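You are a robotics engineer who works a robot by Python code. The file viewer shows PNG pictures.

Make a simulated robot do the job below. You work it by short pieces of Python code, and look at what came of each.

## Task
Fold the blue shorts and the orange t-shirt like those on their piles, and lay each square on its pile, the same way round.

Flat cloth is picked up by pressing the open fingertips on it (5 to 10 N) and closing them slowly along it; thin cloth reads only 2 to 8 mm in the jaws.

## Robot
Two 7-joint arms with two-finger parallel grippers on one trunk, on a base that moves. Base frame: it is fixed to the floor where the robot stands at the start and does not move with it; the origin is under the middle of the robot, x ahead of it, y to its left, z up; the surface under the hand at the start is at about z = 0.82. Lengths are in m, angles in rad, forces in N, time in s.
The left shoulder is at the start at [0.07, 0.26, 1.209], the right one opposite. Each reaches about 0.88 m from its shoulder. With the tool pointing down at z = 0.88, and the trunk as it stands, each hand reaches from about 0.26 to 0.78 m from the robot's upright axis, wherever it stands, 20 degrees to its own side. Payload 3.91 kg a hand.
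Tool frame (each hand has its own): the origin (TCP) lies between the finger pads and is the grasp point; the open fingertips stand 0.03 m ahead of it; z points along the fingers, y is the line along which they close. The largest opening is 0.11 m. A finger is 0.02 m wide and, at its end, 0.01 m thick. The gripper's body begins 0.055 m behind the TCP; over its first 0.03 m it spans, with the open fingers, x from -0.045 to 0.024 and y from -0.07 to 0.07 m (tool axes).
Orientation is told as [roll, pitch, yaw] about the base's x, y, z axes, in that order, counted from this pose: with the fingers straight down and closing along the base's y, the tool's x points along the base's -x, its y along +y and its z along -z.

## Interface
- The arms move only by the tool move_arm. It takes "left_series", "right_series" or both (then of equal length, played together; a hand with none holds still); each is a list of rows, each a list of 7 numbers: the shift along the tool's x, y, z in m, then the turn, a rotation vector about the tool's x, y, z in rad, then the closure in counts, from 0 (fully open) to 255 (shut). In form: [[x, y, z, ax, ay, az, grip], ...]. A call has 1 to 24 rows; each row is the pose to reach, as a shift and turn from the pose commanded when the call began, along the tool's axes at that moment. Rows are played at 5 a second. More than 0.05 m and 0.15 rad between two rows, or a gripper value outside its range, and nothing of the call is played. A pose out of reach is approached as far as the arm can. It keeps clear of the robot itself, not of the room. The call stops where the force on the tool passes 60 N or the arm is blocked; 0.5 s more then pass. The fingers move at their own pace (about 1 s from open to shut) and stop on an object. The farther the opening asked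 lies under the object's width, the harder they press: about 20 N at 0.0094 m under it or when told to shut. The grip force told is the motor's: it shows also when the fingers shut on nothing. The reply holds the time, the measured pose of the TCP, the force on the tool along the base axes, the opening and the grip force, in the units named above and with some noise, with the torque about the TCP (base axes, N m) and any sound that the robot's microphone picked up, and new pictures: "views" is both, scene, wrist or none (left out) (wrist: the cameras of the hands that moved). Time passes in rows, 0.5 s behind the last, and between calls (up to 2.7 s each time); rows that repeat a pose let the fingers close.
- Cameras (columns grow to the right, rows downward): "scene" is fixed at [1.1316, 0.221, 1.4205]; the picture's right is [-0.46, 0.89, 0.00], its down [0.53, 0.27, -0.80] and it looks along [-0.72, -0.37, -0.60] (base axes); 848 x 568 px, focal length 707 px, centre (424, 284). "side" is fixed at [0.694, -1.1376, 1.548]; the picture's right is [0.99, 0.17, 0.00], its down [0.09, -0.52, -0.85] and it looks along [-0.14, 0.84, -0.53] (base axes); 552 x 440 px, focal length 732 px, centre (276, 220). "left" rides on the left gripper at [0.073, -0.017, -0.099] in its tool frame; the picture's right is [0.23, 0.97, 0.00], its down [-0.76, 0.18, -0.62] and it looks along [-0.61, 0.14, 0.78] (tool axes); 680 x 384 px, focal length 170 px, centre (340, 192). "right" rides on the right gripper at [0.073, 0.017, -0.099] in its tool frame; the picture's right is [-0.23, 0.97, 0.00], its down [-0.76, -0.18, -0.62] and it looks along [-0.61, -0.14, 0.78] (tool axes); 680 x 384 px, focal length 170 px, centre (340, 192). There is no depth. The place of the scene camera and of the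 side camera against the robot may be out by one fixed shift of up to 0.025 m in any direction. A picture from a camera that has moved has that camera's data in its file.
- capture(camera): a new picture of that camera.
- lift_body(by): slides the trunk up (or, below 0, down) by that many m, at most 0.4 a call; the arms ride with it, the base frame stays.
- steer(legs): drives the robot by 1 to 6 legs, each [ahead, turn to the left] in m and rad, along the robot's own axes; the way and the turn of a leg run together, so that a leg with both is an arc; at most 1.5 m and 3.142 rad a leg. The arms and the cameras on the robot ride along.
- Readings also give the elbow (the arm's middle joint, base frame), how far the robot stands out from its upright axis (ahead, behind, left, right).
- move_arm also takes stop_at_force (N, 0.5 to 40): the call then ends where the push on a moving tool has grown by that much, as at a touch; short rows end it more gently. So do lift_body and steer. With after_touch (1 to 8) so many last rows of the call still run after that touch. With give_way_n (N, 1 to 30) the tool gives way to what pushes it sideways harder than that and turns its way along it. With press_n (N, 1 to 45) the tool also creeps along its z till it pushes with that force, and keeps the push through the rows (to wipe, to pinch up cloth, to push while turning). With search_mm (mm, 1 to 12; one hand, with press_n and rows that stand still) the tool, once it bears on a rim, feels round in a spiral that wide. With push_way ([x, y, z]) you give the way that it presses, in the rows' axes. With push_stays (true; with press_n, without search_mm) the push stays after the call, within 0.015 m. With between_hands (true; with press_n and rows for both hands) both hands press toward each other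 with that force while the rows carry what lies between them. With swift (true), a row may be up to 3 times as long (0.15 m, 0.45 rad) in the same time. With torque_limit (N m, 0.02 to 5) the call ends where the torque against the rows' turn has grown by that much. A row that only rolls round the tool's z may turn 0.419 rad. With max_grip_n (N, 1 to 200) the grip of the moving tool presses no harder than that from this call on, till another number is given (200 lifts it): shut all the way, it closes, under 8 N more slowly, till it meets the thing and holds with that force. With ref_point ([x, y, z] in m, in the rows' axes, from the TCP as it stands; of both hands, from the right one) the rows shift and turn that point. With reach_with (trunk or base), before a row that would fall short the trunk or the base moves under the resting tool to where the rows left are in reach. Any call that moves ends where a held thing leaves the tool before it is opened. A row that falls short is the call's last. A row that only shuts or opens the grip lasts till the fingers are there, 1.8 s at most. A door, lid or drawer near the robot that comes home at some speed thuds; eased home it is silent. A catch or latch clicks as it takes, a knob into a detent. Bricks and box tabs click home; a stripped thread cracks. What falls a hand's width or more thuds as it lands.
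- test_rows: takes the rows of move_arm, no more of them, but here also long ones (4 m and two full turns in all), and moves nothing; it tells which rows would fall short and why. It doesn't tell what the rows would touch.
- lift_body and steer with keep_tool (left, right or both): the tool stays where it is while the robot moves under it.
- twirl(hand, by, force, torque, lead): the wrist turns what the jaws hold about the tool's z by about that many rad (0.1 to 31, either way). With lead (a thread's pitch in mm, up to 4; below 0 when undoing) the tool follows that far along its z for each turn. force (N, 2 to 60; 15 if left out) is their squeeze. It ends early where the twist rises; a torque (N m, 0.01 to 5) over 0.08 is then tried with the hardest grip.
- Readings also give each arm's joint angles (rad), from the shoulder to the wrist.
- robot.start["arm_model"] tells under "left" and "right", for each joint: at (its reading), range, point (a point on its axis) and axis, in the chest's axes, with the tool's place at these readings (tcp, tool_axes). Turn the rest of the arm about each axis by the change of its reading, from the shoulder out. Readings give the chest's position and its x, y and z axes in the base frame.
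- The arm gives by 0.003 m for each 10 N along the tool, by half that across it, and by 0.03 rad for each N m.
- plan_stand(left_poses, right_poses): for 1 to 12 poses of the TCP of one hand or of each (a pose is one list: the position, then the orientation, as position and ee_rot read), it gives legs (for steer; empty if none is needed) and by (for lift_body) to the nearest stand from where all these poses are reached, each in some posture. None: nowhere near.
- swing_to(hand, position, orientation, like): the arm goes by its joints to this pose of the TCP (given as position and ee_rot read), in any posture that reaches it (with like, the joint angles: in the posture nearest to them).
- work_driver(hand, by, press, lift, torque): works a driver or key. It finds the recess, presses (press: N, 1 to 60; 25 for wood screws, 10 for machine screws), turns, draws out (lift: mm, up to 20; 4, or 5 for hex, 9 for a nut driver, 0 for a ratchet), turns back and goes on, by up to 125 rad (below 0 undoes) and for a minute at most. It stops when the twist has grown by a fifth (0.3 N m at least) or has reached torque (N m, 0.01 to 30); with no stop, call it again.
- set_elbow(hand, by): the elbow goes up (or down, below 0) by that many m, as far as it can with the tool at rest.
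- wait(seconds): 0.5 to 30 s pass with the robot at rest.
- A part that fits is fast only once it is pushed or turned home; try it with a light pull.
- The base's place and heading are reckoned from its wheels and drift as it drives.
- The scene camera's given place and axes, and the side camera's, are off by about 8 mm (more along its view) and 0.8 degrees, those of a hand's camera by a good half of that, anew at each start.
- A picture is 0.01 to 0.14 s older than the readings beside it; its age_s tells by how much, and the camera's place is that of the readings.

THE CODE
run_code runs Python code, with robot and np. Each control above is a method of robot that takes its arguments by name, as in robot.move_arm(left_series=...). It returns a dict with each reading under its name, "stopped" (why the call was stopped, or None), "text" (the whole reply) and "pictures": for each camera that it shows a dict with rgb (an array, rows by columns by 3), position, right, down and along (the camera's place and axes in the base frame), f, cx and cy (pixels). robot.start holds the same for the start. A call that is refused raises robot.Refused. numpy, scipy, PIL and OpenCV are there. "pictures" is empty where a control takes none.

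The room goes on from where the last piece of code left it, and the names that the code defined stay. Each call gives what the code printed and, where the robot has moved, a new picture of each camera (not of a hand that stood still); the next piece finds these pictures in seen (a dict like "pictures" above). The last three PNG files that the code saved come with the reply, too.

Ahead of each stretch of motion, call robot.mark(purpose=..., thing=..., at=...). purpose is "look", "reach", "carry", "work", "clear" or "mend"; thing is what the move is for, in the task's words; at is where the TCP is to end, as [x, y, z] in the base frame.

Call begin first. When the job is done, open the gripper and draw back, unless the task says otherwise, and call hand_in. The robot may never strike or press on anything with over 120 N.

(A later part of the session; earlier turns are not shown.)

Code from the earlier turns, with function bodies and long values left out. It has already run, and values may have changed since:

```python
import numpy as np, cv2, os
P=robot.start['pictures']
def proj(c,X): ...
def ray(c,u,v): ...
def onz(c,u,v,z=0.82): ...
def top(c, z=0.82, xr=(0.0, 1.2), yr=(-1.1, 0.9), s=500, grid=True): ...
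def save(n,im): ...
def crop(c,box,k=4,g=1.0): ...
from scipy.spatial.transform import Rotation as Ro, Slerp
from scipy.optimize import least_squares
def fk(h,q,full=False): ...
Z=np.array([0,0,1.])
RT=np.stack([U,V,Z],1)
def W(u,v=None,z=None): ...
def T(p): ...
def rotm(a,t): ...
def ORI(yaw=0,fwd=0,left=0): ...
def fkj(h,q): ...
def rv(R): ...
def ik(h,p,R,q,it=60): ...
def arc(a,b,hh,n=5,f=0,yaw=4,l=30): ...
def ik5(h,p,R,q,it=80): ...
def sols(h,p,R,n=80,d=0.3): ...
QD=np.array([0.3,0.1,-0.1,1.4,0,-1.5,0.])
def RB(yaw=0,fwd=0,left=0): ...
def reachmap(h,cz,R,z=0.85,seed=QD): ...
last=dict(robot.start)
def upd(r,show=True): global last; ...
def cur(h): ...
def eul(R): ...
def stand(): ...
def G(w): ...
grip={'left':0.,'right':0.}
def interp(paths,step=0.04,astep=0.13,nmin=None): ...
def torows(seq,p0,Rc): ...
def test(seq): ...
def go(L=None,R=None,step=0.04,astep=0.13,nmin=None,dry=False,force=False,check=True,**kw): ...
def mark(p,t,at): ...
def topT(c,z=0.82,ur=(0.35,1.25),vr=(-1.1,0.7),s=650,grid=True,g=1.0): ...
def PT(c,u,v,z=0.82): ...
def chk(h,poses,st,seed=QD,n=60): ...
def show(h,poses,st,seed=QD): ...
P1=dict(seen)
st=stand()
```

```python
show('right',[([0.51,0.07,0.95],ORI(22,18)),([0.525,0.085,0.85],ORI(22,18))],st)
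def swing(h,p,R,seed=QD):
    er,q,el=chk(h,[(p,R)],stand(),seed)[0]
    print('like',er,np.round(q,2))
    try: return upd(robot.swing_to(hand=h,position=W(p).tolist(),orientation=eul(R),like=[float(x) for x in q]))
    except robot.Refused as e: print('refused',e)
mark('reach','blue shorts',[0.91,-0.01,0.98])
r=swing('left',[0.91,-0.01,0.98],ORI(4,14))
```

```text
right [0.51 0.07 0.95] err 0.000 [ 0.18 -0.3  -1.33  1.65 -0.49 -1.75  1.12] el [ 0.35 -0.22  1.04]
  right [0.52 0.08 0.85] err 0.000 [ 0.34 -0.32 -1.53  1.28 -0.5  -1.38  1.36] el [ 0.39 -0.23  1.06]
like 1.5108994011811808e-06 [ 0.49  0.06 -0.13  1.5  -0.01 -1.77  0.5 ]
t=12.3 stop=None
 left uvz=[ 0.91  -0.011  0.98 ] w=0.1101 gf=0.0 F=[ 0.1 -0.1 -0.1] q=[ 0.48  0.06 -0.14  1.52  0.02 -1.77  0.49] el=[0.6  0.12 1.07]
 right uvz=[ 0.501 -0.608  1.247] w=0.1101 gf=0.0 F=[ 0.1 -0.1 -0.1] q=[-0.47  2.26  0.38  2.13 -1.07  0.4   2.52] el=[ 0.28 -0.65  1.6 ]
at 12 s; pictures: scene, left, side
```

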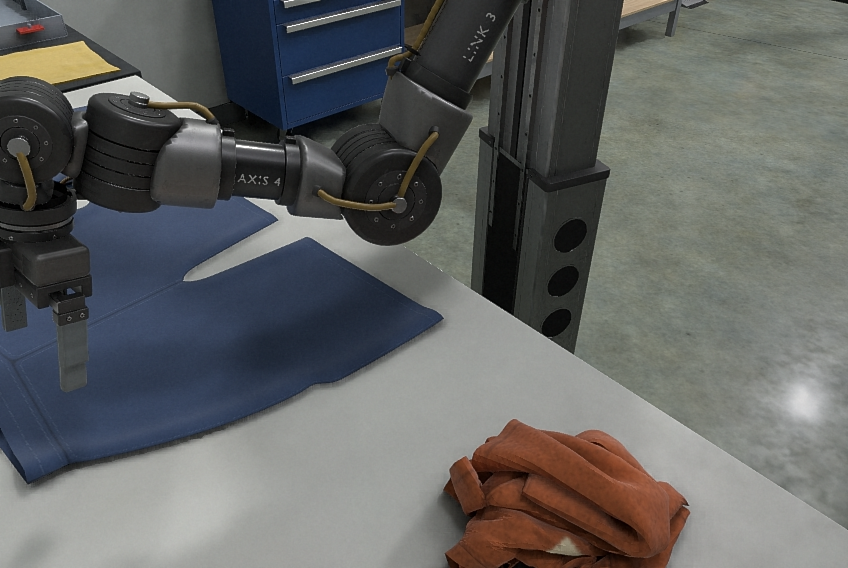

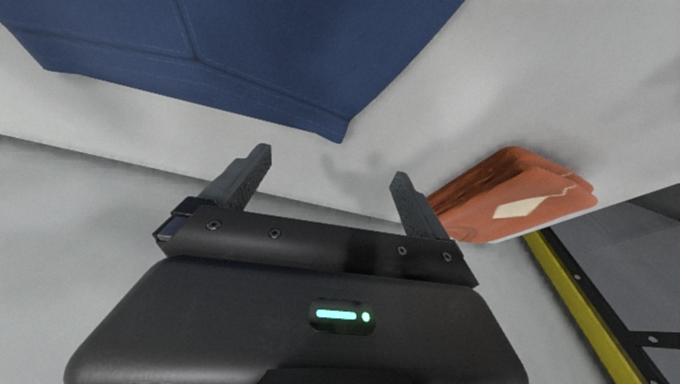

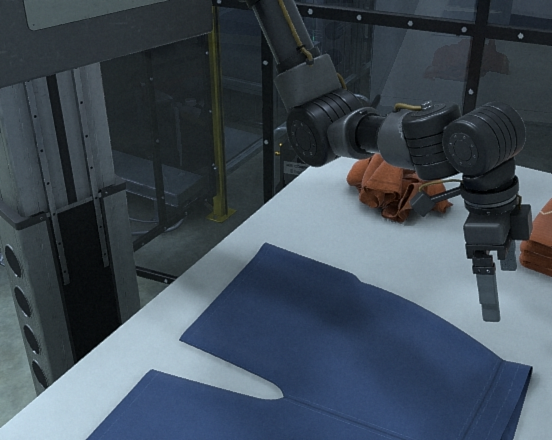

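```python
P2=dict(seen)
mark('reach','blue shorts',[0.50,0.02,0.96])
r=swing('right',[0.50,0.02,0.96],ORI(22,18))
P3={k:robot.capture(camera=k)['pictures'][k] for k in ('right',)}
save('a.png',topT(P2['left'],z=0.825,ur=(0.83,1.05),vr=(-0.25,0.15),s=2000,g=1.5))
save('b.png',topT(P3['right'],z=0.823,ur=(0.42,0.75),vr=(-0.25,0.2),s=2000,g=1.5))
```

```text
like 1.7542794859037558e-07 [ 0.11 -0.2  -1.24  1.84 -0.52 -1.83  1.04]
refused it found no way there; nothing moved
at 12 s; pictures: scene, side, a.png, b.png
```

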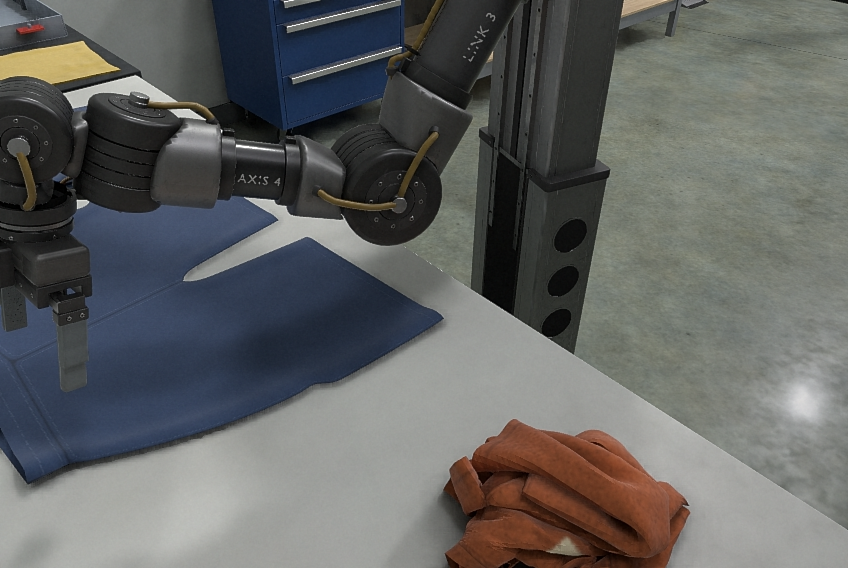

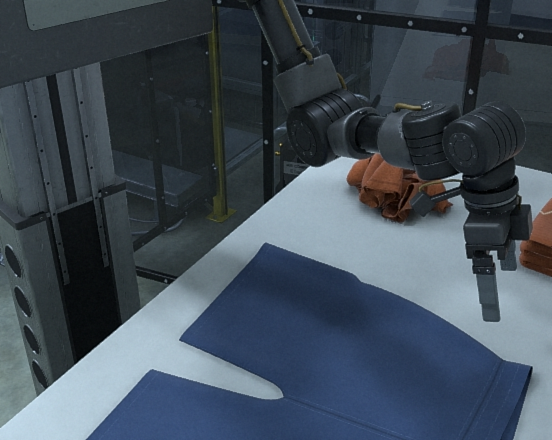

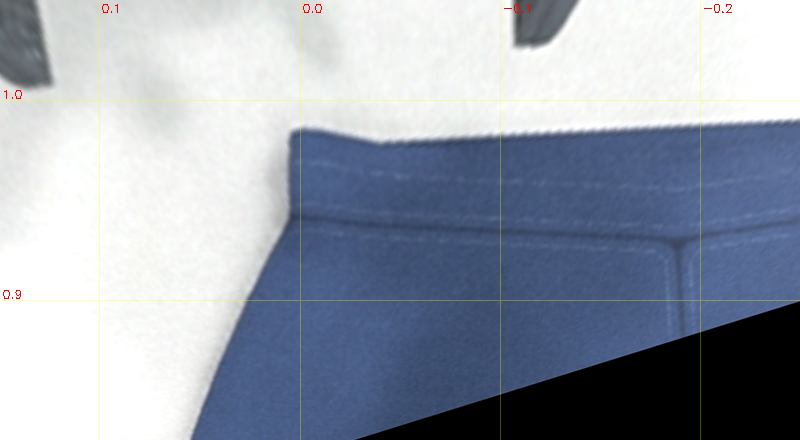

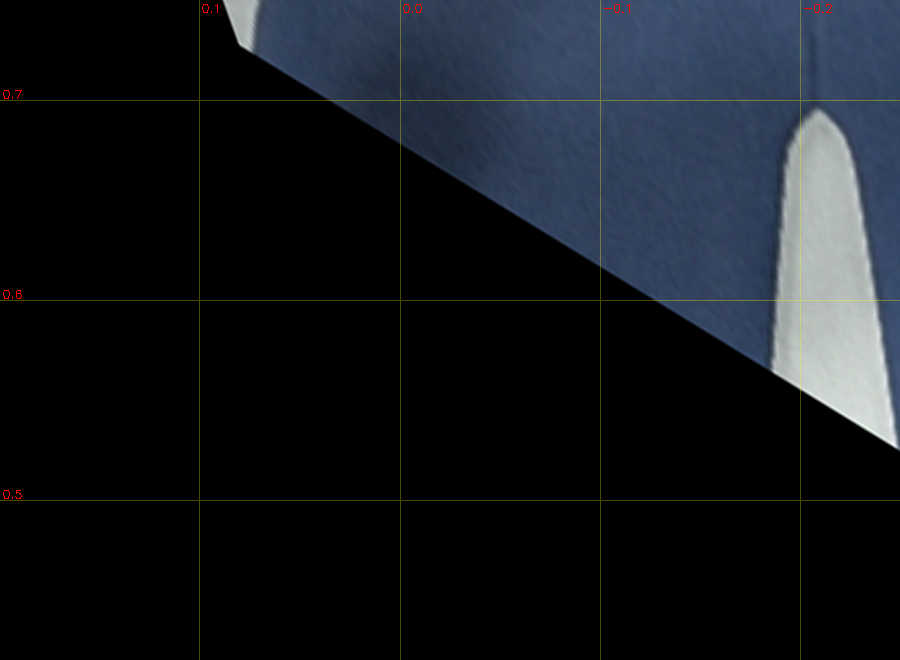

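```python
def swingdev(h,q1):
    qa=np.array(last[h+'_joint angles']);pa=fkj(h,qa)[0];pb=fkj(h,q1)[0];dev=0;low=9
    for s in np.linspace(0,1,30):
        x=fkj(h,qa*(1-s)+q1*s)[0];t=np.clip((x-pa)@(pb-pa)/((pb-pa)@(pb-pa)),0,1)
        dev=max(dev,np.linalg.norm(x-pa-t*(pb-pa)));low=min(low,x[2]-min(pa[2],pb[2]))
    return dev,low
res=[]
for u in (0.45,0.55,0.65,0.75):
  for v in (-0.6,-0.45,-0.3,-0.15,0):
    for z in (0.97,1.05):
      for R,nm in ((ORI(22,18),'22,18'),(ORI(0,30),'0,30'),(ORI(22,35),'22,35')):
        er,q,el=chk('right',[([u,v,z],R)],stand())[0]
        if er<1e-3: res.append((np.round(swingdev('right',q),3).tolist(),u,v,z,nm,np.round(q,2).tolist()))
res.sort(key=lambda r:r[0][0])
for r in res[:25]: print(r)
```

```text
([0.118, -0.0], 0.55, -0.45, 1.05, '0,30', [0.01, -0.2, 0.23, 2.43, 0.24, -1.96, -0.79])
([0.137, -0.013], 0.45, -0.3, 0.97, '22,18', [-0.47, -0.12, -0.17, 2.48, -0.01, -1.78, -0.61])
([0.14, 0.0], 0.45, -0.45, 0.97, '22,18', [-0.21, 0.41, -0.31, 2.39, 1.2, -1.99, -1.35])
([0.154, 0.0], 0.45, -0.45, 0.97, '0,30', [-0.21, -0.36, 0.41, 2.44, 0.75, -1.8, -1.56])
([0.154, -0.042], 0.45, -0.15, 0.97, '22,35', [-0.78, -0.38, -0.67, 2.38, 0.88, -1.08, -1.52])
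([0.154, -0.017], 0.55, -0.3, 0.97, '22,35', [-0.28, -0.36, -0.13, 2.31, 0.71, -1.6, -1.46])
([0.155, 0.0], 0.55, -0.45, 0.97, '0,30', [-0.05, -0.37, 0.36, 2.25, 0.34, -1.69, -1.12])
([0.155, -0.017], 0.55, -0.3, 0.97, '0,30', [-0.19, 0.16, -0.41, 2.32, -0.33, -1.56, 0.47])
([0.16, -0.003], 0.65, -0.45, 1.05, '0,30', [0.19, -0.18, 0.14, 2.16, 0.11, -1.86, -0.58])
([0.164, -0.036], 0.65, -0.3, 1.05, '22,35', [0.03, -0.37, -0.07, 2.23, 0.06, -1.81, -0.77])
([0.168, -0.02], 0.55, -0.3, 0.97, '22,18', [-0.17, -0.14, -0.21, 2.26, -0.05, -1.85, -0.5])
([0.168, -0.037], 0.65, -0.3, 1.05, '0,30', [0.12, -0.06, -0.38, 2.22, -0.15, -1.83, 0.19])
([0.177, -0.0], 0.55, -0.45, 0.97, '22,18', [0.02, -0.21, 0.29, 2.17, 0.16, -1.97, -1.16])
([0.18, -0.001], 0.65, -0.45, 0.97, '0,30', [0.1, -0.27, 0.24, 2.01, 0.12, -1.6, -0.73])
([0.18, -0.022], 0.65, -0.3, 0.97, '0,30', [0.05, 0.06, -0.44, 2.06, -0.16, -1.56, 0.3])
([0.187, -0.008], 0.65, -0.45, 1.05, '22,35', [0.31, -0.36, 0.44, 2.11, 0.23, -1.99, -1.31])
([0.19, -0.024], 0.65, -0.3, 0.97, '22,35', [-0.03, -0.36, -0.14, 2.05, 0.68, -1.57, -1.33])
([0.201, -0.004], 0.55, -0.45, 0.97, '22,35', [0.05, -0.31, 0.41, 2.18, 0.77, -1.94, -1.85])
([0.206, -0.029], 0.65, -0.3, 0.97, '22,18', [0.08, -0.18, -0.22, 1.98, -0.04, -1.82, -0.45])
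([0.207, -0.047], 0.75, -0.3, 1.05, '0,30', [0.34, -0.11, -0.37, 1.89, -0.09, -1.72, 0.17])
([0.207, -0.045], 0.75, -0.3, 1.05, '22,35', [0.27, -0.37, -0.04, 1.9, 0.04, -1.69, -0.69])
([0.208, -0.01], 0.75, -0.45, 1.05, '0,30', [0.39, -0.16, 0.08, 1.84, 0.05, -1.73, -0.43])
([0.215, -0.004], 0.65, -0.45, 0.97, '22,18', [0.22, -0.18, 0.22, 1.9, 0.07, -1.88, -0.96])
([0.22, -0.104], 0.55, -0.15, 1.05, '22,35', [-0.11, -0.07, -0.68, 2.39, -0.48, -1.76, 0.37])
([0.22, -0.031], 0.75, -0.3, 0.97, '0,30', [0.27, -0.05, -0.43, 1.74, -0.08, -1.49, 0.2])
at 12 s; pictures: none, as the robot has not moved
```

```python
r=swing('right',[0.55,-0.3,0.97],ORI(22,18))
go(R=[([0.50,0.03,0.95],ORI(22,18),G(0.05)),([0.52,0.085,0.85],)],dry=True)
```

```text
like 6.112043329077122e-05 [-0.17 -0.14 -0.21  2.26 -0.05 -1.85 -0.5 ]
refused it found no way there; nothing moved
21 rows; right hand would fall short: row 5, 6, 7, 8, 9, 10, 11, 12, 13, 14, 15, 16, 17, 18, 19, 20, 21 (row 5: joint 2, 4 at its end (1 is at the shoulder); short by 0.03 m and 0.035 rad; no clear posture reaches the last pose from here; it does with the tool turned by [0.506, 0.017, 0.157] rad about the base axes; with reach_with the robot looks for a place from which the rows are in reach)
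at 12 s; pictures: scene, side
```

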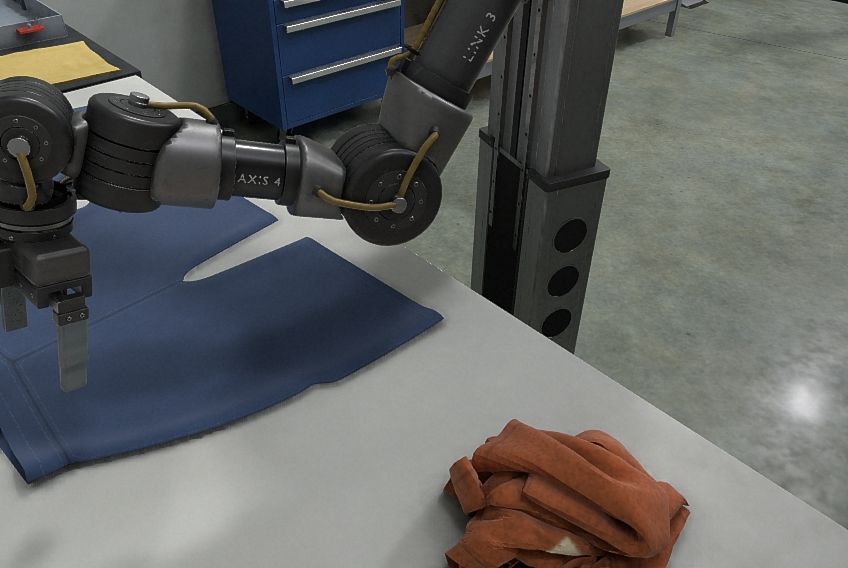

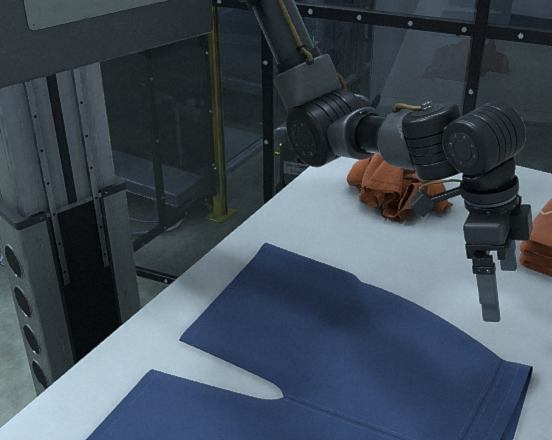

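```python
def pose(p,R): return [*W(p).tolist(),*eul(R)]
for p,R,nm in (([0.52,0.085,0.85],ORI(22,18),'22,18'),([0.52,0.085,0.85],ORI(35,25),'35,25'),([0.52,0.085,0.85],ORI(45,30),'45,30'),([0.55,-0.3,0.97],ORI(22,18),'mid'),([0.545,-0.19,1.03],ORI(4,30),'peak')):
    print(nm,robot.plan_stand(right_poses=[pose(p,R)])['text'])
print(robot.plan_stand(left_poses=[pose([0.935,-0.01,0.85],ORI(4,14))],right_poses=[pose([0.52,0.085,0.85],ORI(22,18))])['text'])
st=stand();Rb=RT@rotm(Z,np.radians(st[2]));o=W(st[0],st[1],0)
def RF(x,y,z): return T(Rb@np.array([x,y,z])+o)
for x,y,yaw,f in ((0.21,-0.22,-40,18),(0.25,-0.15,-30,18),(0.3,-0.05,-20,18),(0.3,0.1,0,18),(0.3,-0.2,-40,30)):
    print(x,y,test(interp({'left':[(RF(0.45,0.2,0.95),ORI(st[2],20)),(RF(x,y,0.85),ORI(st[2]+yaw,f))]}))['text'])
```

```text
22,18 legs: [[0.0, -1.571], [-0.075, 0.0], [0.0, 1.571]]
by: 0.0
35,25 legs: [[0.0, -1.571], [-0.075, 0.0], [0.0, 1.571]]
by: 0.0
45,30 legs: [[0.0, -1.571], [-0.075, 0.0], [0.0, 1.571]]
by: 0.0
mid legs: []
by: 0.0
peak legs: []
by: 0.0
legs: [[0.0, 1.107], [0.1677, 0.0], [0.0, -1.107]]
by: -0.1
0.21 -0.22 left hand would fall short: row 16, 17, 18 (row 16: the arm would meet the robot's body; short by 0.004 m and 0.0 rad; no clear posture reaches the last pose from here; it does with the tool turned by [-0.105, 0.489, -0.157] rad about the base axes; with reach_with the robot looks for a place from which the rows are in reach)
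0.25 -0.15 every row is in reach
0.3 -0.05 every row is in reach
0.3 0.1 every row is in reach
0.3 -0.2 every row is in reach
at 12 s; pictures: scene, side
```

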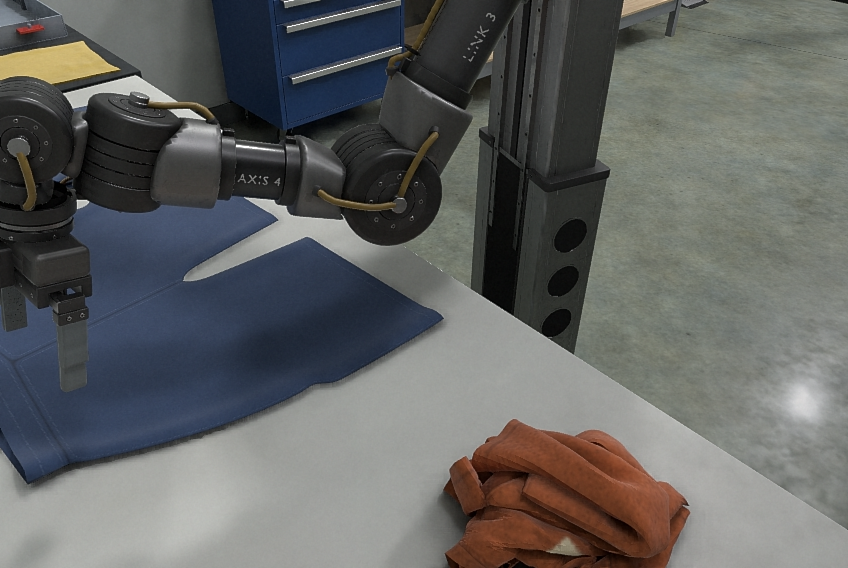

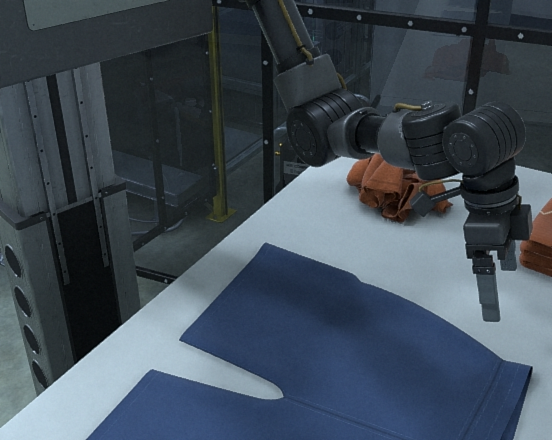

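```python
def family(h,p,R,st=None):
    st=st or stand();out=[]
    for j2,j3 in ((0.1,-0.1),(0.3,-0.5),(0.5,-0.9),(0.7,-1.2),(0.4,-0.3)):
        sd=QD.copy();sd[1]=j2;sd[2]=j3
        er,q,el=chk(h,[(p,R)],st,sd)[0]
        if er<1e-3 and abs(q[6])<2.9: out.append(q)
    return out
c=[]
for u in (0.5,0.58,0.66):
  for v in (-0.6,-0.5,-0.4,-0.3,-0.2,-0.1):
    for z in (0.97,1.03):
      for a in ((22,20),(10,30),(0,25)):
        for q in family('right',[u,v,z],ORI(*a)):
            d,l=swingdev('right',q)
            if q[1]>0.08 and d<0.18 and l>-0.04 and q[3]<2.35 and q[5]>-1.85: c.append((np.hypot(u-0.5,v-0.05)+0.3*d,u,v,z,a,q,d,l))
c.sort(key=lambda r:r[0]);print(len(c))
done=False
for k in c[:40]:
    _,u,v,z,a,q,d,l=k
    try:
        r=robot.swing_to(hand='right',position=W(u,v,z).tolist(),orientation=eul(ORI(*a)),like=[float(x) for x in q]);print(k);upd(r);done=True;break
    except robot.Refused as ex: print(u,v,z,a,np.round(q,2),round(d,2),ex)
```

```text
33
(np.float64(0.40292577102752586), 0.58, -0.3, 0.97, (10, 30), array([-0.06115307,  0.18294348, -0.66480942,  2.24476856,  0.6371373 ,
       -1.56933886, -0.42287679]), np.float64(0.14633103202400363), np.float64(-0.007127157843152487))
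t=16.9 stop=None
 left uvz=[ 0.91 -0.01  0.98] w=0.1101 gf=0.0 F=[-0.1  0.1 -0.1] q=[ 0.48  0.06 -0.14  1.52  0.02 -1.77  0.49] el=[0.6  0.12 1.07]
 right uvz=[ 0.58 -0.3   0.97] w=0.1101 gf=0.0 F=[ 0.3 -0.4 -0.6] q=[-0.08  0.17 -0.64  2.25  0.59 -1.57 -0.41] el=[ 0.22 -0.37  1.01]
at 17 s; pictures: scene, right, side
```

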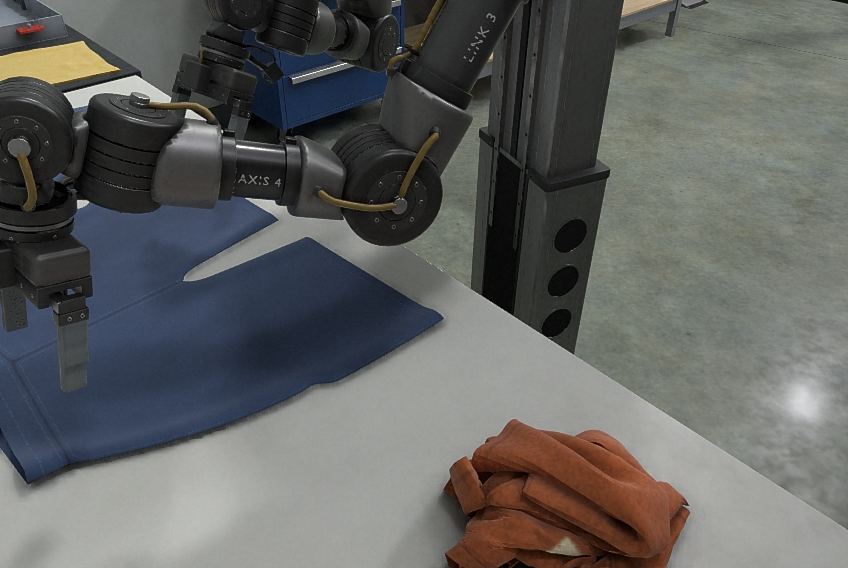

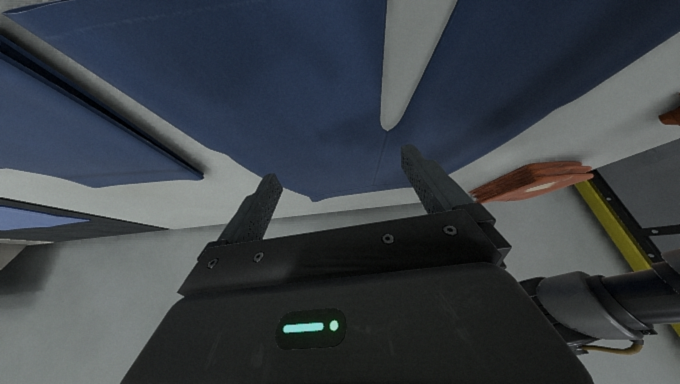

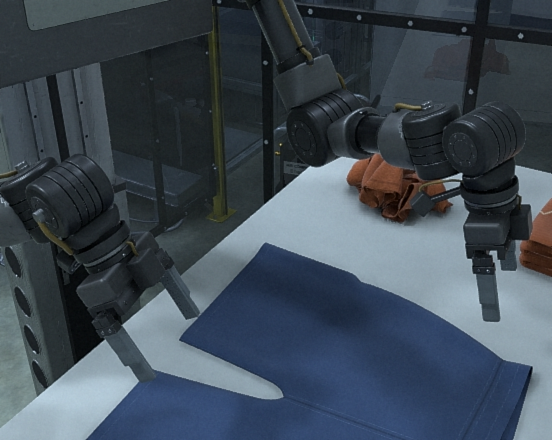

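```python
P3=dict(seen)
def tip2tcp(p,R): return np.array(p,float)-0.03*T(R[:,2])
for yaw,f,u,v in ((22,18,0.525,0.085),(22,25,0.525,0.085),(30,22,0.53,0.085),(15,25,0.535,0.085),(30,28,0.53,0.085)):
    Rr=ORI(yaw,f);Rl=ORI(4,14)
    pr=tip2tcp([u,v,0.823],Rr);pl=tip2tcp([0.948,-0.012,0.825],Rl)
    print(yaw,f,np.round(pr,3))
    go(L=[([0.93,-0.012,0.92],Rl),(pl,),([0.95,-0.1,0.93],ORI(4,20))],R=[([0.51,0.02,0.92],Rr),(pr,),([0.535,-0.1,0.98],ORI(12,25))],dry=True)
```

```text
22 18 [0.516 0.082 0.852]
18 rows; right hand would fall short: row 9, 10, 11, 12, 13, 14 (row 9: the arm would meet the robot's body; short by 0.006 m and 0.0 rad; another posture of the arm reaches the last pose; with reach_with the robot looks for a place from which the rows are in reach)
22 25 [0.513 0.08  0.85 ]
18 rows; right hand would fall short: row 10, 11, 12, 13 (row 10: the arm would meet the robot's body; short by 0.014 m and 0.0 rad; another posture of the arm reaches the last pose; with reach_with the robot looks for a place from which the rows are in reach)
30 22 [0.52  0.079 0.851]
18 rows; right hand would fall short: row 10, 11, 12, 13 (row 10: the arm would meet the robot's body; short by 0.009 m and 0.0 rad; another posture of the arm reaches the last pose; with reach_with the robot looks for a place from which the rows are in reach)
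15 25 [0.523 0.082 0.85 ]
18 rows; right hand would fall short: row 10, 11, 12, 13, 14 (row 10: the arm would meet the robot's body; short by 0.03 m and 0.0 rad; another posture of the arm reaches the last pose; with reach_with the robot looks for a place from which the rows are in reach)
30 28 [0.518 0.078 0.849]
18 rows; right hand would fall short: row 11, 12, 13 (row 11: the arm would meet the robot's body; short by 0.018 m and 0.0 rad; another posture of the arm reaches the last pose; with reach_with the robot looks for a place from which the rows are in reach)
at 17 s; pictures: scene, side
```

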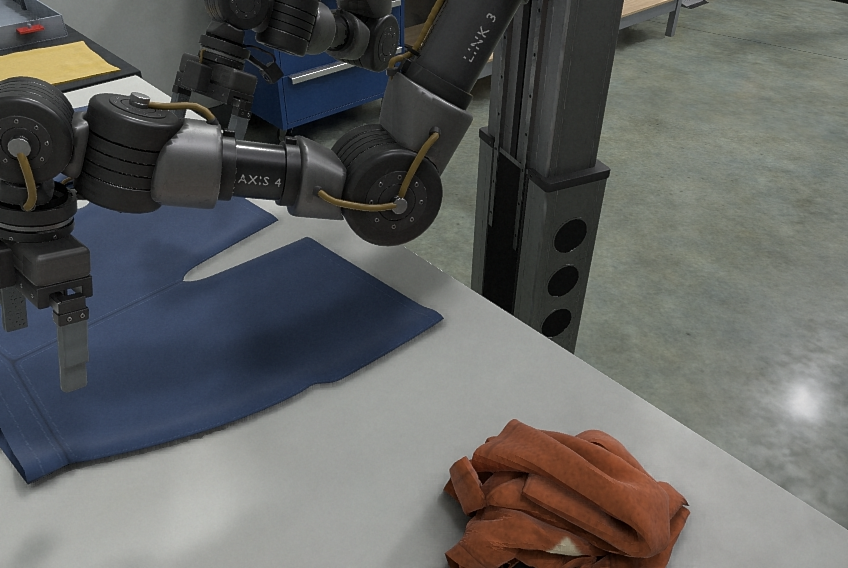

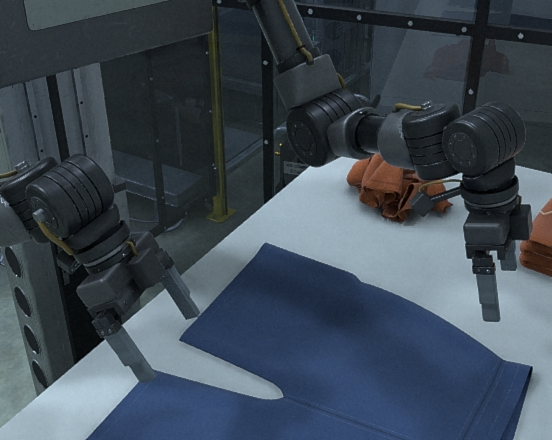

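```python
r=upd(robot.steer(legs=[[0,np.radians(9)]]));print(stand())
Rr=ORI(20,18);Rl=ORI(4,14)
pr=tip2tcp([0.525,0.085,0.823],Rr);pl=tip2tcp([0.948,-0.012,0.825],Rl)
go(L=[([0.93,-0.012,0.92],Rl),(pl,),([0.95,-0.08,0.92],ORI(4,18)),([0.955,-0.15,0.965],ORI(4,22))],R=[([0.51,0.04,0.92],Rr),(pr,),([0.53,-0.04,0.97],ORI(12,22)),([0.545,-0.19,1.03],ORI(4,28))],dry=True)
```

```text
t=18.4 stop=None
 left uvz=[0.893 0.096 0.98 ] w=0.1101 gf=0.2 F=[ 0.1 -0.1 -0.3] q=[ 0.48  0.06 -0.14  1.52  0.02 -1.77  0.49] el=[0.56 0.17 1.07]
 right uvz=[ 0.614 -0.243  0.97 ] w=0.1101 gf=0.1 F=[ 0.2  0.1 -0.1] q=[-0.08  0.17 -0.64  2.25  0.59 -1.57 -0.41] el=[ 0.27 -0.37  1.01]
(np.float64(0.252320472350639), np.float64(-0.06009350408114345), np.float64(-9.321918008263562), 1.3889)
21 rows; right hand would fall short: row 9, 10, 11, 12 (row 9: the arm would meet the robot's body; short by 0.018 m and 0.0 rad; another posture of the arm reaches the last pose; with reach_with the robot looks for a place from which the rows are in reach)
at 18 s; pictures: scene, right, left, side
```

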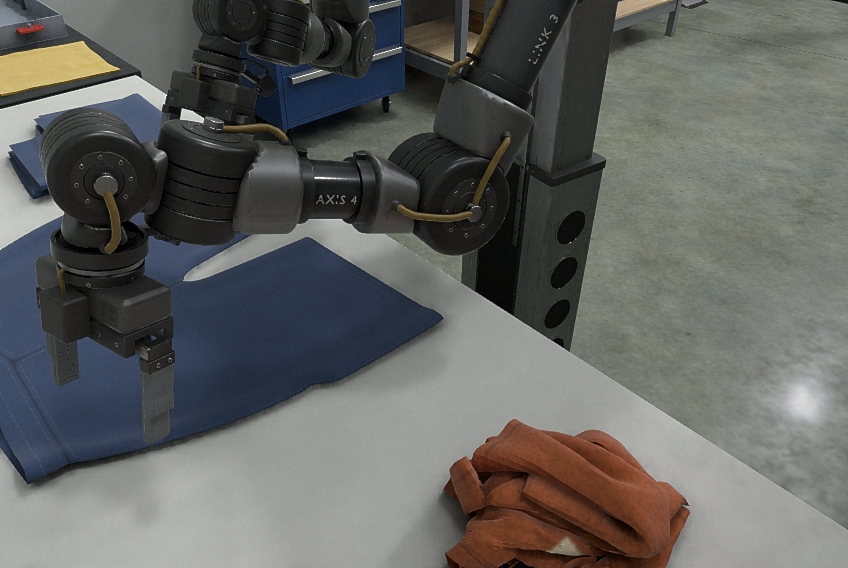

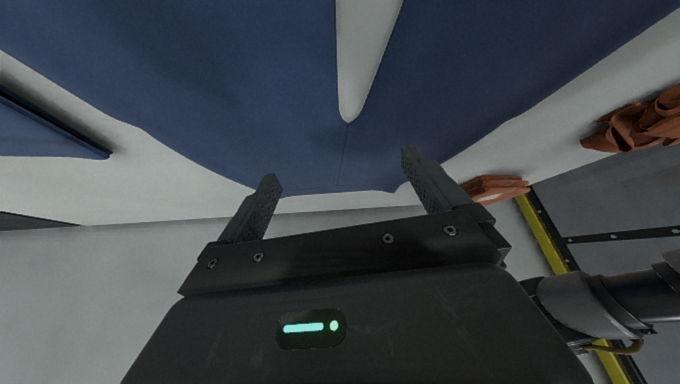

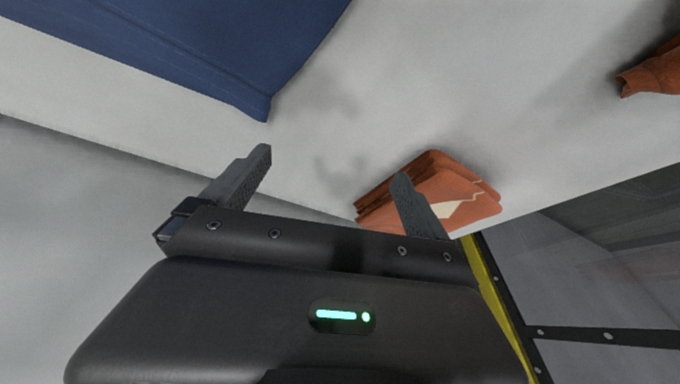

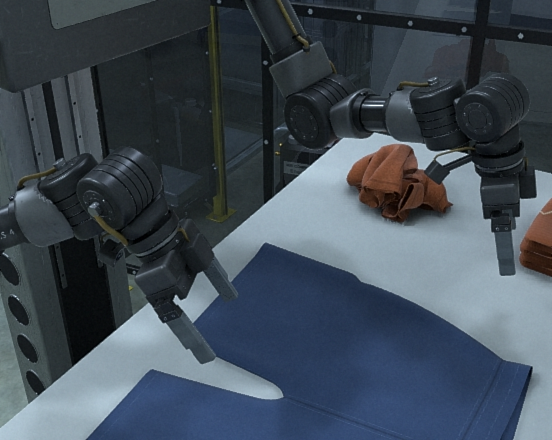

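```python
import re
def brief(t):
    s=t['text']
    return 'ok' if 'would fall short' not in s else ' | '.join(re.sub(r'; (no clear|another|the last pose|with reach).*','',x).replace(' (1 is at the shoulder)','').replace('hand would fall short','') for x in s.split('\n'))
for u,v in ((0.525,0.085),(0.545,0.08)):
  for yaw,f in ((4,5),(4,15),(20,5),(20,12),(20,18),(35,15),(35,25),(45,20)):
    Rr=ORI(yaw,f);pr=tip2tcp([u,v,0.823],Rr)
    print(u,v,yaw,f,brief(test(interp({'right':[([u+0.01,0.02,0.92],Rr),(pr,)]}))),np.round(chk('right',[(pr,Rr)],stand())[0][1],2))
```

```text
0.525 0.085 4 5 right : row 7, 8, 9, 10 (row 7: the arm would meet the robot's body; short by 0.025 m and 0.052 rad [ 0.18 -0.32 -1.21  1.3  -0.3  -1.62  1.29]
0.525 0.085 4 15 right : row 8, 9, 10 (row 8: the arm would meet the robot's body; short by 0.033 m and 0.0 rad [ 0.28 -0.26 -1.44  1.36 -0.33 -1.56  1.55]
0.525 0.085 20 5 right : row 7, 8, 9, 10 (row 7: the arm would meet the robot's body; short by 0.024 m and 0.035 rad [ 0.17 -0.31 -1.19  1.32 -0.3  -1.6   1.  ]
0.525 0.085 20 12 right : row 8, 9, 10 (row 8: the arm would meet the robot's body; short by 0.031 m and 0.0 rad [ 0.23 -0.24 -1.33  1.39 -0.32 -1.54  1.16]
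0.525 0.085 20 18 right : row 9, 10 (row 9: the arm would meet the robot's body; short by 0.028 m and 0.0 rad [ 0.3  -0.2  -1.49  1.44 -0.29 -1.48  1.29]
0.525 0.085 35 15 right : row 9, 10 (row 9: the arm would meet the robot's body; short by 0.031 m and 0.0 rad [ 0.22 -0.19 -1.34  1.45 -0.29 -1.46  0.88]
0.525 0.085 35 25 ok [ 0.32 -0.11 -1.62  1.53  0.03 -1.34  0.86]
0.525 0.085 45 20 right : row 10 (row 10: the arm would meet the robot's body; short by 0.024 m and 0.0 rad [ 0.22 -0.13 -1.38  1.52 -0.18 -1.37  0.64]
0.545 0.08 4 5 right : row 7, 8, 9, 10 (row 7: the arm would meet the robot's body; short by 0.032 m and 0.052 rad [ 0.2  -0.32 -1.17  1.28 -0.28 -1.61  1.24]
0.545 0.08 4 15 right : row 7, 8, 9, 10 (row 7: the arm would meet the robot's body; short by 0.007 m and 0.017 rad [ 0.3  -0.26 -1.4   1.35 -0.31 -1.55  1.49]
0.545 0.08 20 5 right : row 7, 8, 9, 10 (row 7: the arm would meet the robot's body; short by 0.031 m and 0.052 rad [ 0.19 -0.32 -1.15  1.3  -0.28 -1.59  0.94]
0.545 0.08 20 12 right : row 7, 8, 9, 10 (row 7: the arm would meet the robot's body; short by 0.009 m and 0.017 rad [ 0.24 -0.25 -1.29  1.37 -0.3  -1.52  1.09]
0.545 0.08 20 18 right : row 8, 9, 10 (row 8: the arm would meet the robot's body; short by 0.005 m and 0.0 rad [ 0.31 -0.2  -1.44  1.42 -0.27 -1.47  1.22]
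0.545 0.08 35 15 right : row 8, 9, 10 (row 8: the arm would meet the robot's body; short by 0.02 m and 0.0 rad [ 0.23 -0.2  -1.29  1.43 -0.27 -1.45  0.8 ]
0.545 0.08 35 25 ok [ 0.31 -0.1  -1.54  1.52  0.02 -1.32  0.79]
0.545 0.08 45 20 right : row 9, 10 (row 9: the arm would meet the robot's body; short by 0.01 m and 0.0 rad [ 0.21 -0.14 -1.31  1.5  -0.17 -1.35  0.56]
at 18 s; pictures: scene, side
```

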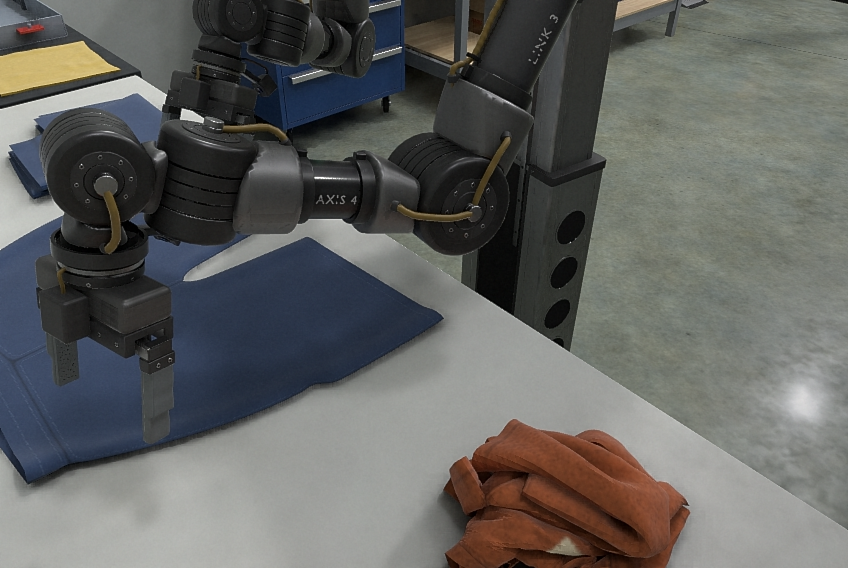

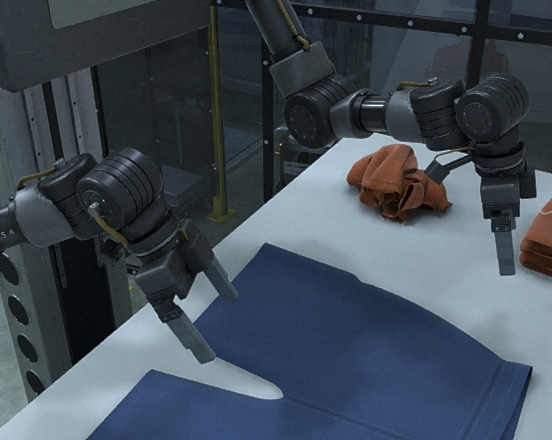

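```python
Rr=ORI(35,25);Rl=ORI(4,14)
pr=tip2tcp([0.522,0.084,0.823],Rr);pl=tip2tcp([0.948,-0.012,0.825],Rl)
print(brief(test(interp({'left':[(pl+[0,0,0.04],Rl),(pl,),([0.95,-0.08,0.92],ORI(4,18)),([0.955,-0.15,0.965],ORI(4,22))],'right':[(pr+[0,0,0.04],Rr),(pr,),([0.53,-0.04,0.97],ORI(20,26)),([0.545,-0.19,1.03],ORI(4,28))]}))))
mark('reach','blue shorts',pr)
r=go(L=[(pl+[-0.005,0,0.045],Rl,G(0.05))],R=[(pr+[-0.005,-0.005,0.045],Rr,G(0.05))])
if r:
    A=robot.capture(camera='left')['pictures']['left'];B=robot.capture(camera='right')['pictures']['right']
    save('a.png',np.hstack([topT(A,z=0.825,ur=(0.85,1.05),vr=(-0.15,0.1),s=2000,g=1.5),topT(B,z=0.823,ur=(0.45,0.65),vr=(-0.05,0.2),s=2000,g=1.5)]))
```

```text
ok
t=20.6 stop=None
 left uvz=[ 0.936 -0.013  0.899] w=0.0498 gf=0.0 F=[-0.   0.4  0. ] q=[ 0.65 -0.07 -0.28  0.95  0.   -1.39  0.51] el=[0.61 0.11 1.11]
 right uvz=[0.507 0.072 0.896] w=0.0501 gf=0.0 F=[ 0.4 -0.   0. ] q=[ 0.32 -0.1  -1.63  1.69  0.18 -1.49  0.72] el=[ 0.41 -0.28  1.03]
  left joints allow a turn about the tool's z of: [5.934, -1.92]
  right joints allow a turn about the tool's z of: [0.524, -1.222]
at 21 s; pictures: scene, right, left, side, a.png
```

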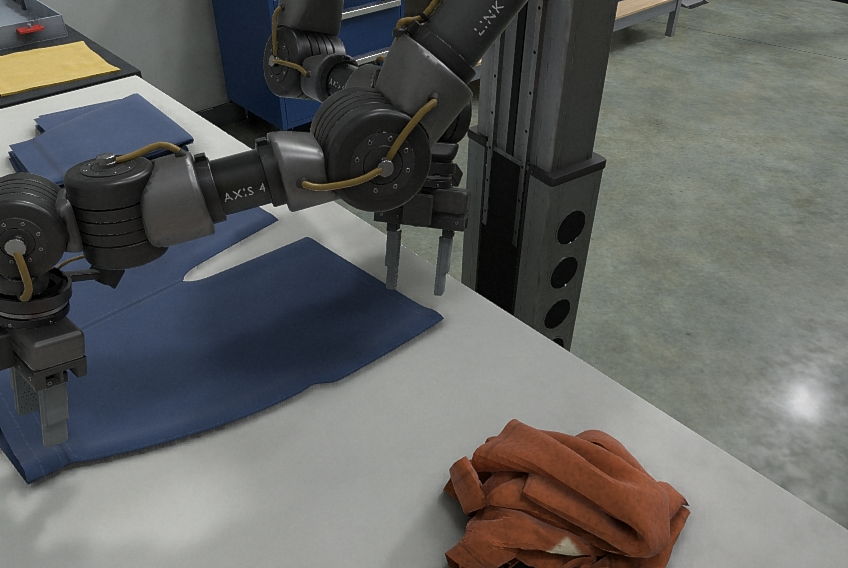

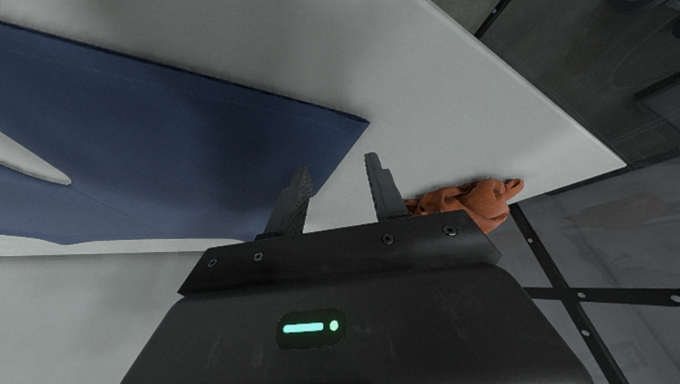

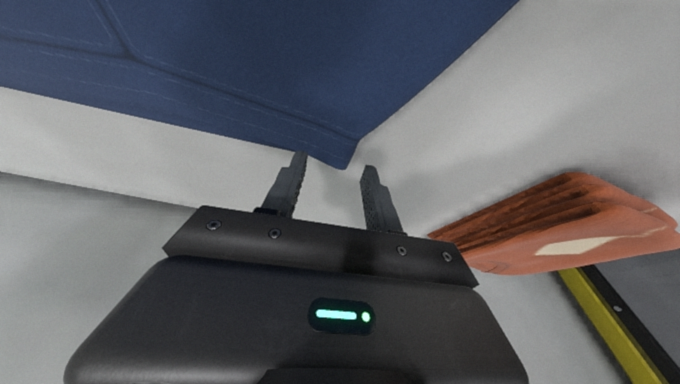

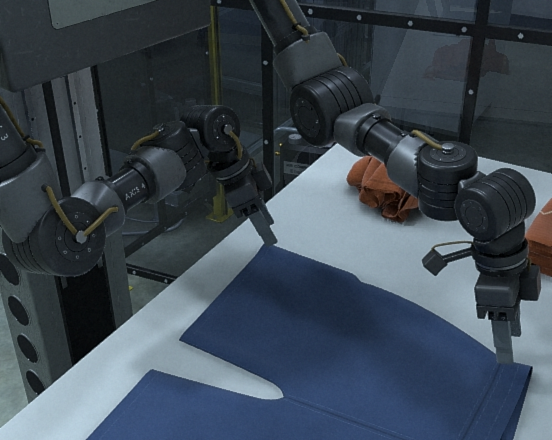

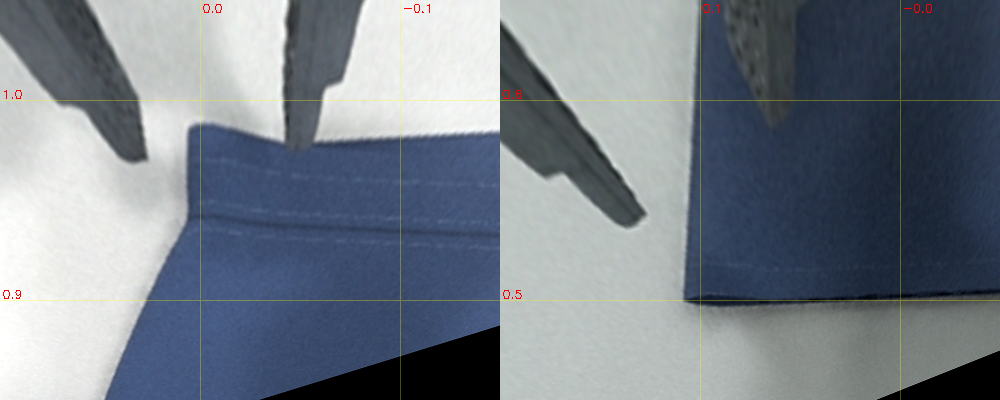

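```python
def pinch(hs,w0,N=7,nstill=7,nclose=8,f=20,**kw):
    rows=[[0,0,0,0,0,0,G(w0)]]*nstill+[[0,0,0,0,0,0,G(w0*(1-(i+1)/nclose))] for i in range(nclose)]+[[0,0,0,0,0,0,255]]*2
    if f is not None: kw['push_way']=[float(np.sin(np.radians(f))),0,float(np.cos(np.radians(f)))]
    r=robot.move_arm(**{h+'_series':rows for h in hs},press_n=N,**kw)
    for h in hs: grip[h]=255.
    return upd(r)
pl=tip2tcp([0.952,-0.0255,0.838],Rl);pr=tip2tcp([0.535,0.0785,0.836],Rr)
r=go(L=[(pl,Rl,G(0.045))],R=[(pr,Rr,G(0.045))],step=0.02)
if r and not r['stopped']:
    mark('work','blue shorts',pr)
    r=pinch(['left','right'],0.045)
```

```text
t=21.8 stop=None
 left uvz=[ 0.944 -0.027  0.867] w=0.0438 gf=0.0 F=[-0.4  0.1  0. ] q=[ 0.72 -0.1  -0.3   0.72  0.02 -1.22  0.52] el=[0.62 0.09 1.12]
 right uvz=[0.524 0.07  0.862] w=0.0453 gf=0.1 F=[-0.  -0.2 -0.3] q=[ 0.29 -0.1  -1.57  1.57  0.15 -1.37  0.69] el=[ 0.4  -0.28  1.03]
  left joints allow a turn about the tool's z of: [4.712, -3.665]
  right joints allow a turn about the tool's z of: [0.524, -2.618]
t=31.8 stop=None
 left uvz=[ 0.942 -0.028  0.855] w=0.0072 gf=17.5 F=[-2.7 -0.2  7.8] q=[ 0.73 -0.11 -0.3   0.64  0.02 -1.15  0.52] el=[0.62 0.09 1.13]
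 right uvz=[0.525 0.071 0.853] w=0.0060 gf=1.9 F=[2.7 0.2 8.1] q=[ 0.29 -0.1  -1.57  1.54  0.16 -1.33  0.69] el=[ 0.4  -0.28  1.03]
  left_mean force: [-1.72, 0.39, 6.57]
  right_mean force: [1.04, -0.74, 6.41]
  left joints allow a turn about the tool's z of: [4.538, -3.316]
  right joints allow a turn about the tool's z of: [0.524, -2.443]
at 32 s; pictures: scene, right, left, side
```

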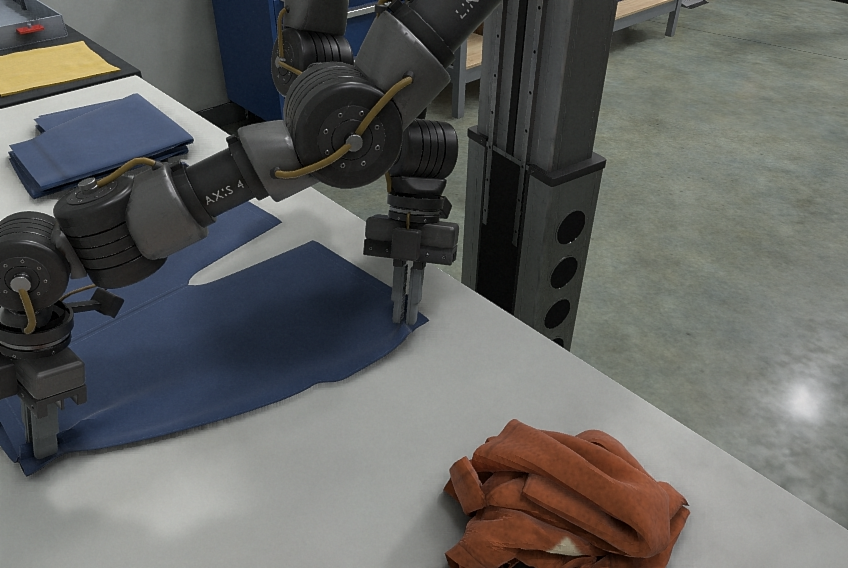

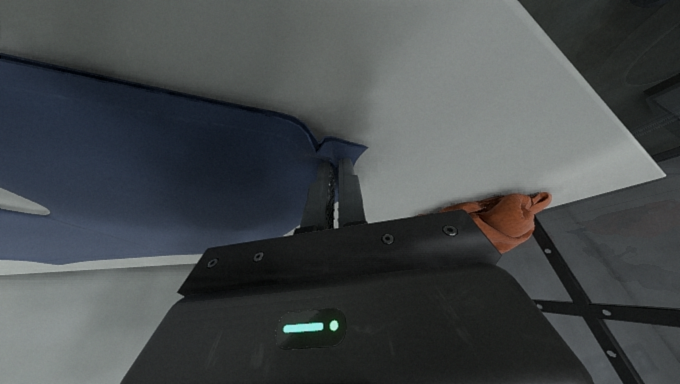

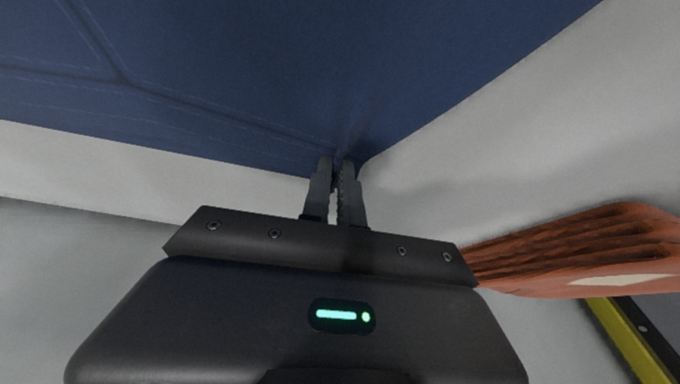

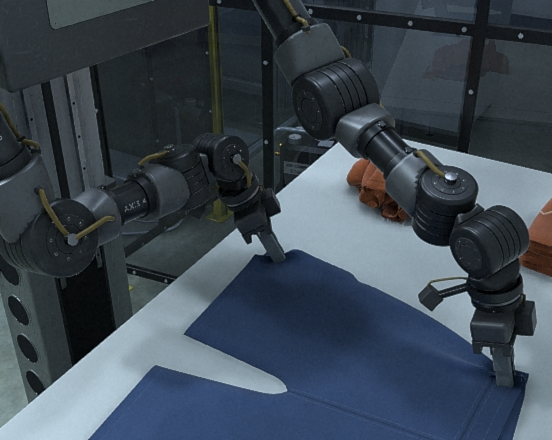

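```python
def tipW(p,R,w,s): return W(p)+R@np.array([0,s*(w/2+0.005),0.03])
gp=dict(hl=(0.498,0.108),hli=(0.511,-0.176),cr=(0.697,-0.201),hri=(0.514,-0.245),hr=(0.529,-0.528))
obs={'scene':[(W(*gp['hl'],0.823),(443,317)),(W(*gp['hli'],0.823),(308,237)),(W(*gp['cr'],0.823),(184,280)),(W(*gp['hri'],0.823),(277,219)),(W(*gp['hr'],0.823),(183,158)),(W(0.39,-0.985,0.82),(136,75)),
 (tipW([0.91,-0.011,0.98],ORI(4,14),.11,1),(73,388)),(tipW([0.91,-0.011,0.98],ORI(4,14),.11,-1),(14,329)),
 (tipW([0.893,0.096,0.98],ORI(12.9,14),.11,1),(158,440)),(tipW([0.893,0.096,0.98],ORI(12.9,14),.11,-1),(66,383)),
 (tipW([0.507,0.072,0.896],ORI(35,25),.05,1),(439,294)),(tipW([0.507,0.072,0.896],ORI(35,25),.05,-1),(391,288)),(tipW([0.936,-0.013,0.899],ORI(4,14),.05,1),(56,444))],
 'side':[(W(*gp['hl'],0.823),(265,242)),(W(*gp['hli'],0.823),(179,339)),(W(*gp['cr'],0.823),(283,397)),(W(*gp['hri'],0.823),(151,369)),(W(0.42,0.627,0.82),(355,128)),
 (tipW([0.91,-0.011,0.98],ORI(4,14),.11,-1),(491,320)),(tipW([0.58,-0.3,0.97],ORI(10,30),.11,-1),(146,378)),(tipW([0.58,-0.3,0.97],ORI(10,30),.11,1),(192,316)),
 (tipW([0.614,-0.243,0.97],ORI(18.9,30),.11,-1),(207,361)),(tipW([0.614,-0.243,0.97],ORI(18.9,30),.11,1),(232,298)),(tipW([0.893,0.096,0.98],ORI(12.9,14),.11,-1),(507,274)),(tipW([0.936,-0.013,0.899],ORI(4,14),.05,-1),(504,362))]}
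def adj(c,x):
    c=dict(c);Rm=Ro.from_rotvec(x[3:6]).as_matrix()
    c['position']=np.array(c['position'])+x[:3]
    for k in ('right','down','along'): c[k]=Rm@np.array(c[k])
    return c
CAL={}
def calib(k):
    X=np.array([o[0] for o in obs[k]]);uv=np.array([o[1] for o in obs[k]],float)
    f=lambda x:np.concatenate([((proj(adj(P[k],x),X)[0]-uv)/2).ravel(),x[:3]/0.03,x[3:]/0.02])
    s=least_squares(f,np.zeros(6),loss='soft_l1');CAL[k]=s.x
    print(k,np.round(s.x,4),np.round(proj(adj(P[k],s.x),X)[0]-uv,1).tolist())
for k in obs: calib(k)
def cam(k):
    c=robot.capture(camera=k)['pictures'][k]
    return adj(c,CAL[k]) if k in CAL else c
def sn(k):
    c=seen[k]
    return adj(c,CAL[k]) if k in CAL else c
a=topT(sn('scene'),z=0.823,ur=(0.4,1.1),vr=(-0.65,0.2),s=900,g=1.3);b=topT(sn('side'),z=0.823,ur=(0.4,1.1),vr=(-0.45,0.2),s=900,g=1.3)
save('a.png',np.hstack([a,b]))
```

```text
scene [ 0.0045 -0.0077 -0.0072  0.0065 -0.0137 -0.0138] [[-0.0, 4.5], [-3.6, -0.5], [-0.2, 0.4], [-0.2, 0.4], [-3.4, 2.8], [1.5, -1.6], [-0.5, 0.3], [1.9, 0.2], [-2.9, -0.2], [1.5, -0.4], [1.0, -1.3], [2.2, -1.2], [-0.2, -0.1]]
side [-0.0023  0.012  -0.0044 -0.0021  0.0015 -0.0045] [[4.1, 1.4], [0.9, 0.8], [-1.0, -0.3], [1.4, 0.3], [-3.1, -1.0], [-0.6, 1.2], [0.0, 0.6], [-1.0, -0.8], [0.1, -2.1], [-0.9, -1.0], [0.1, -0.0], [0.9, 0.5]]
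at 32 s; pictures: a.png
```

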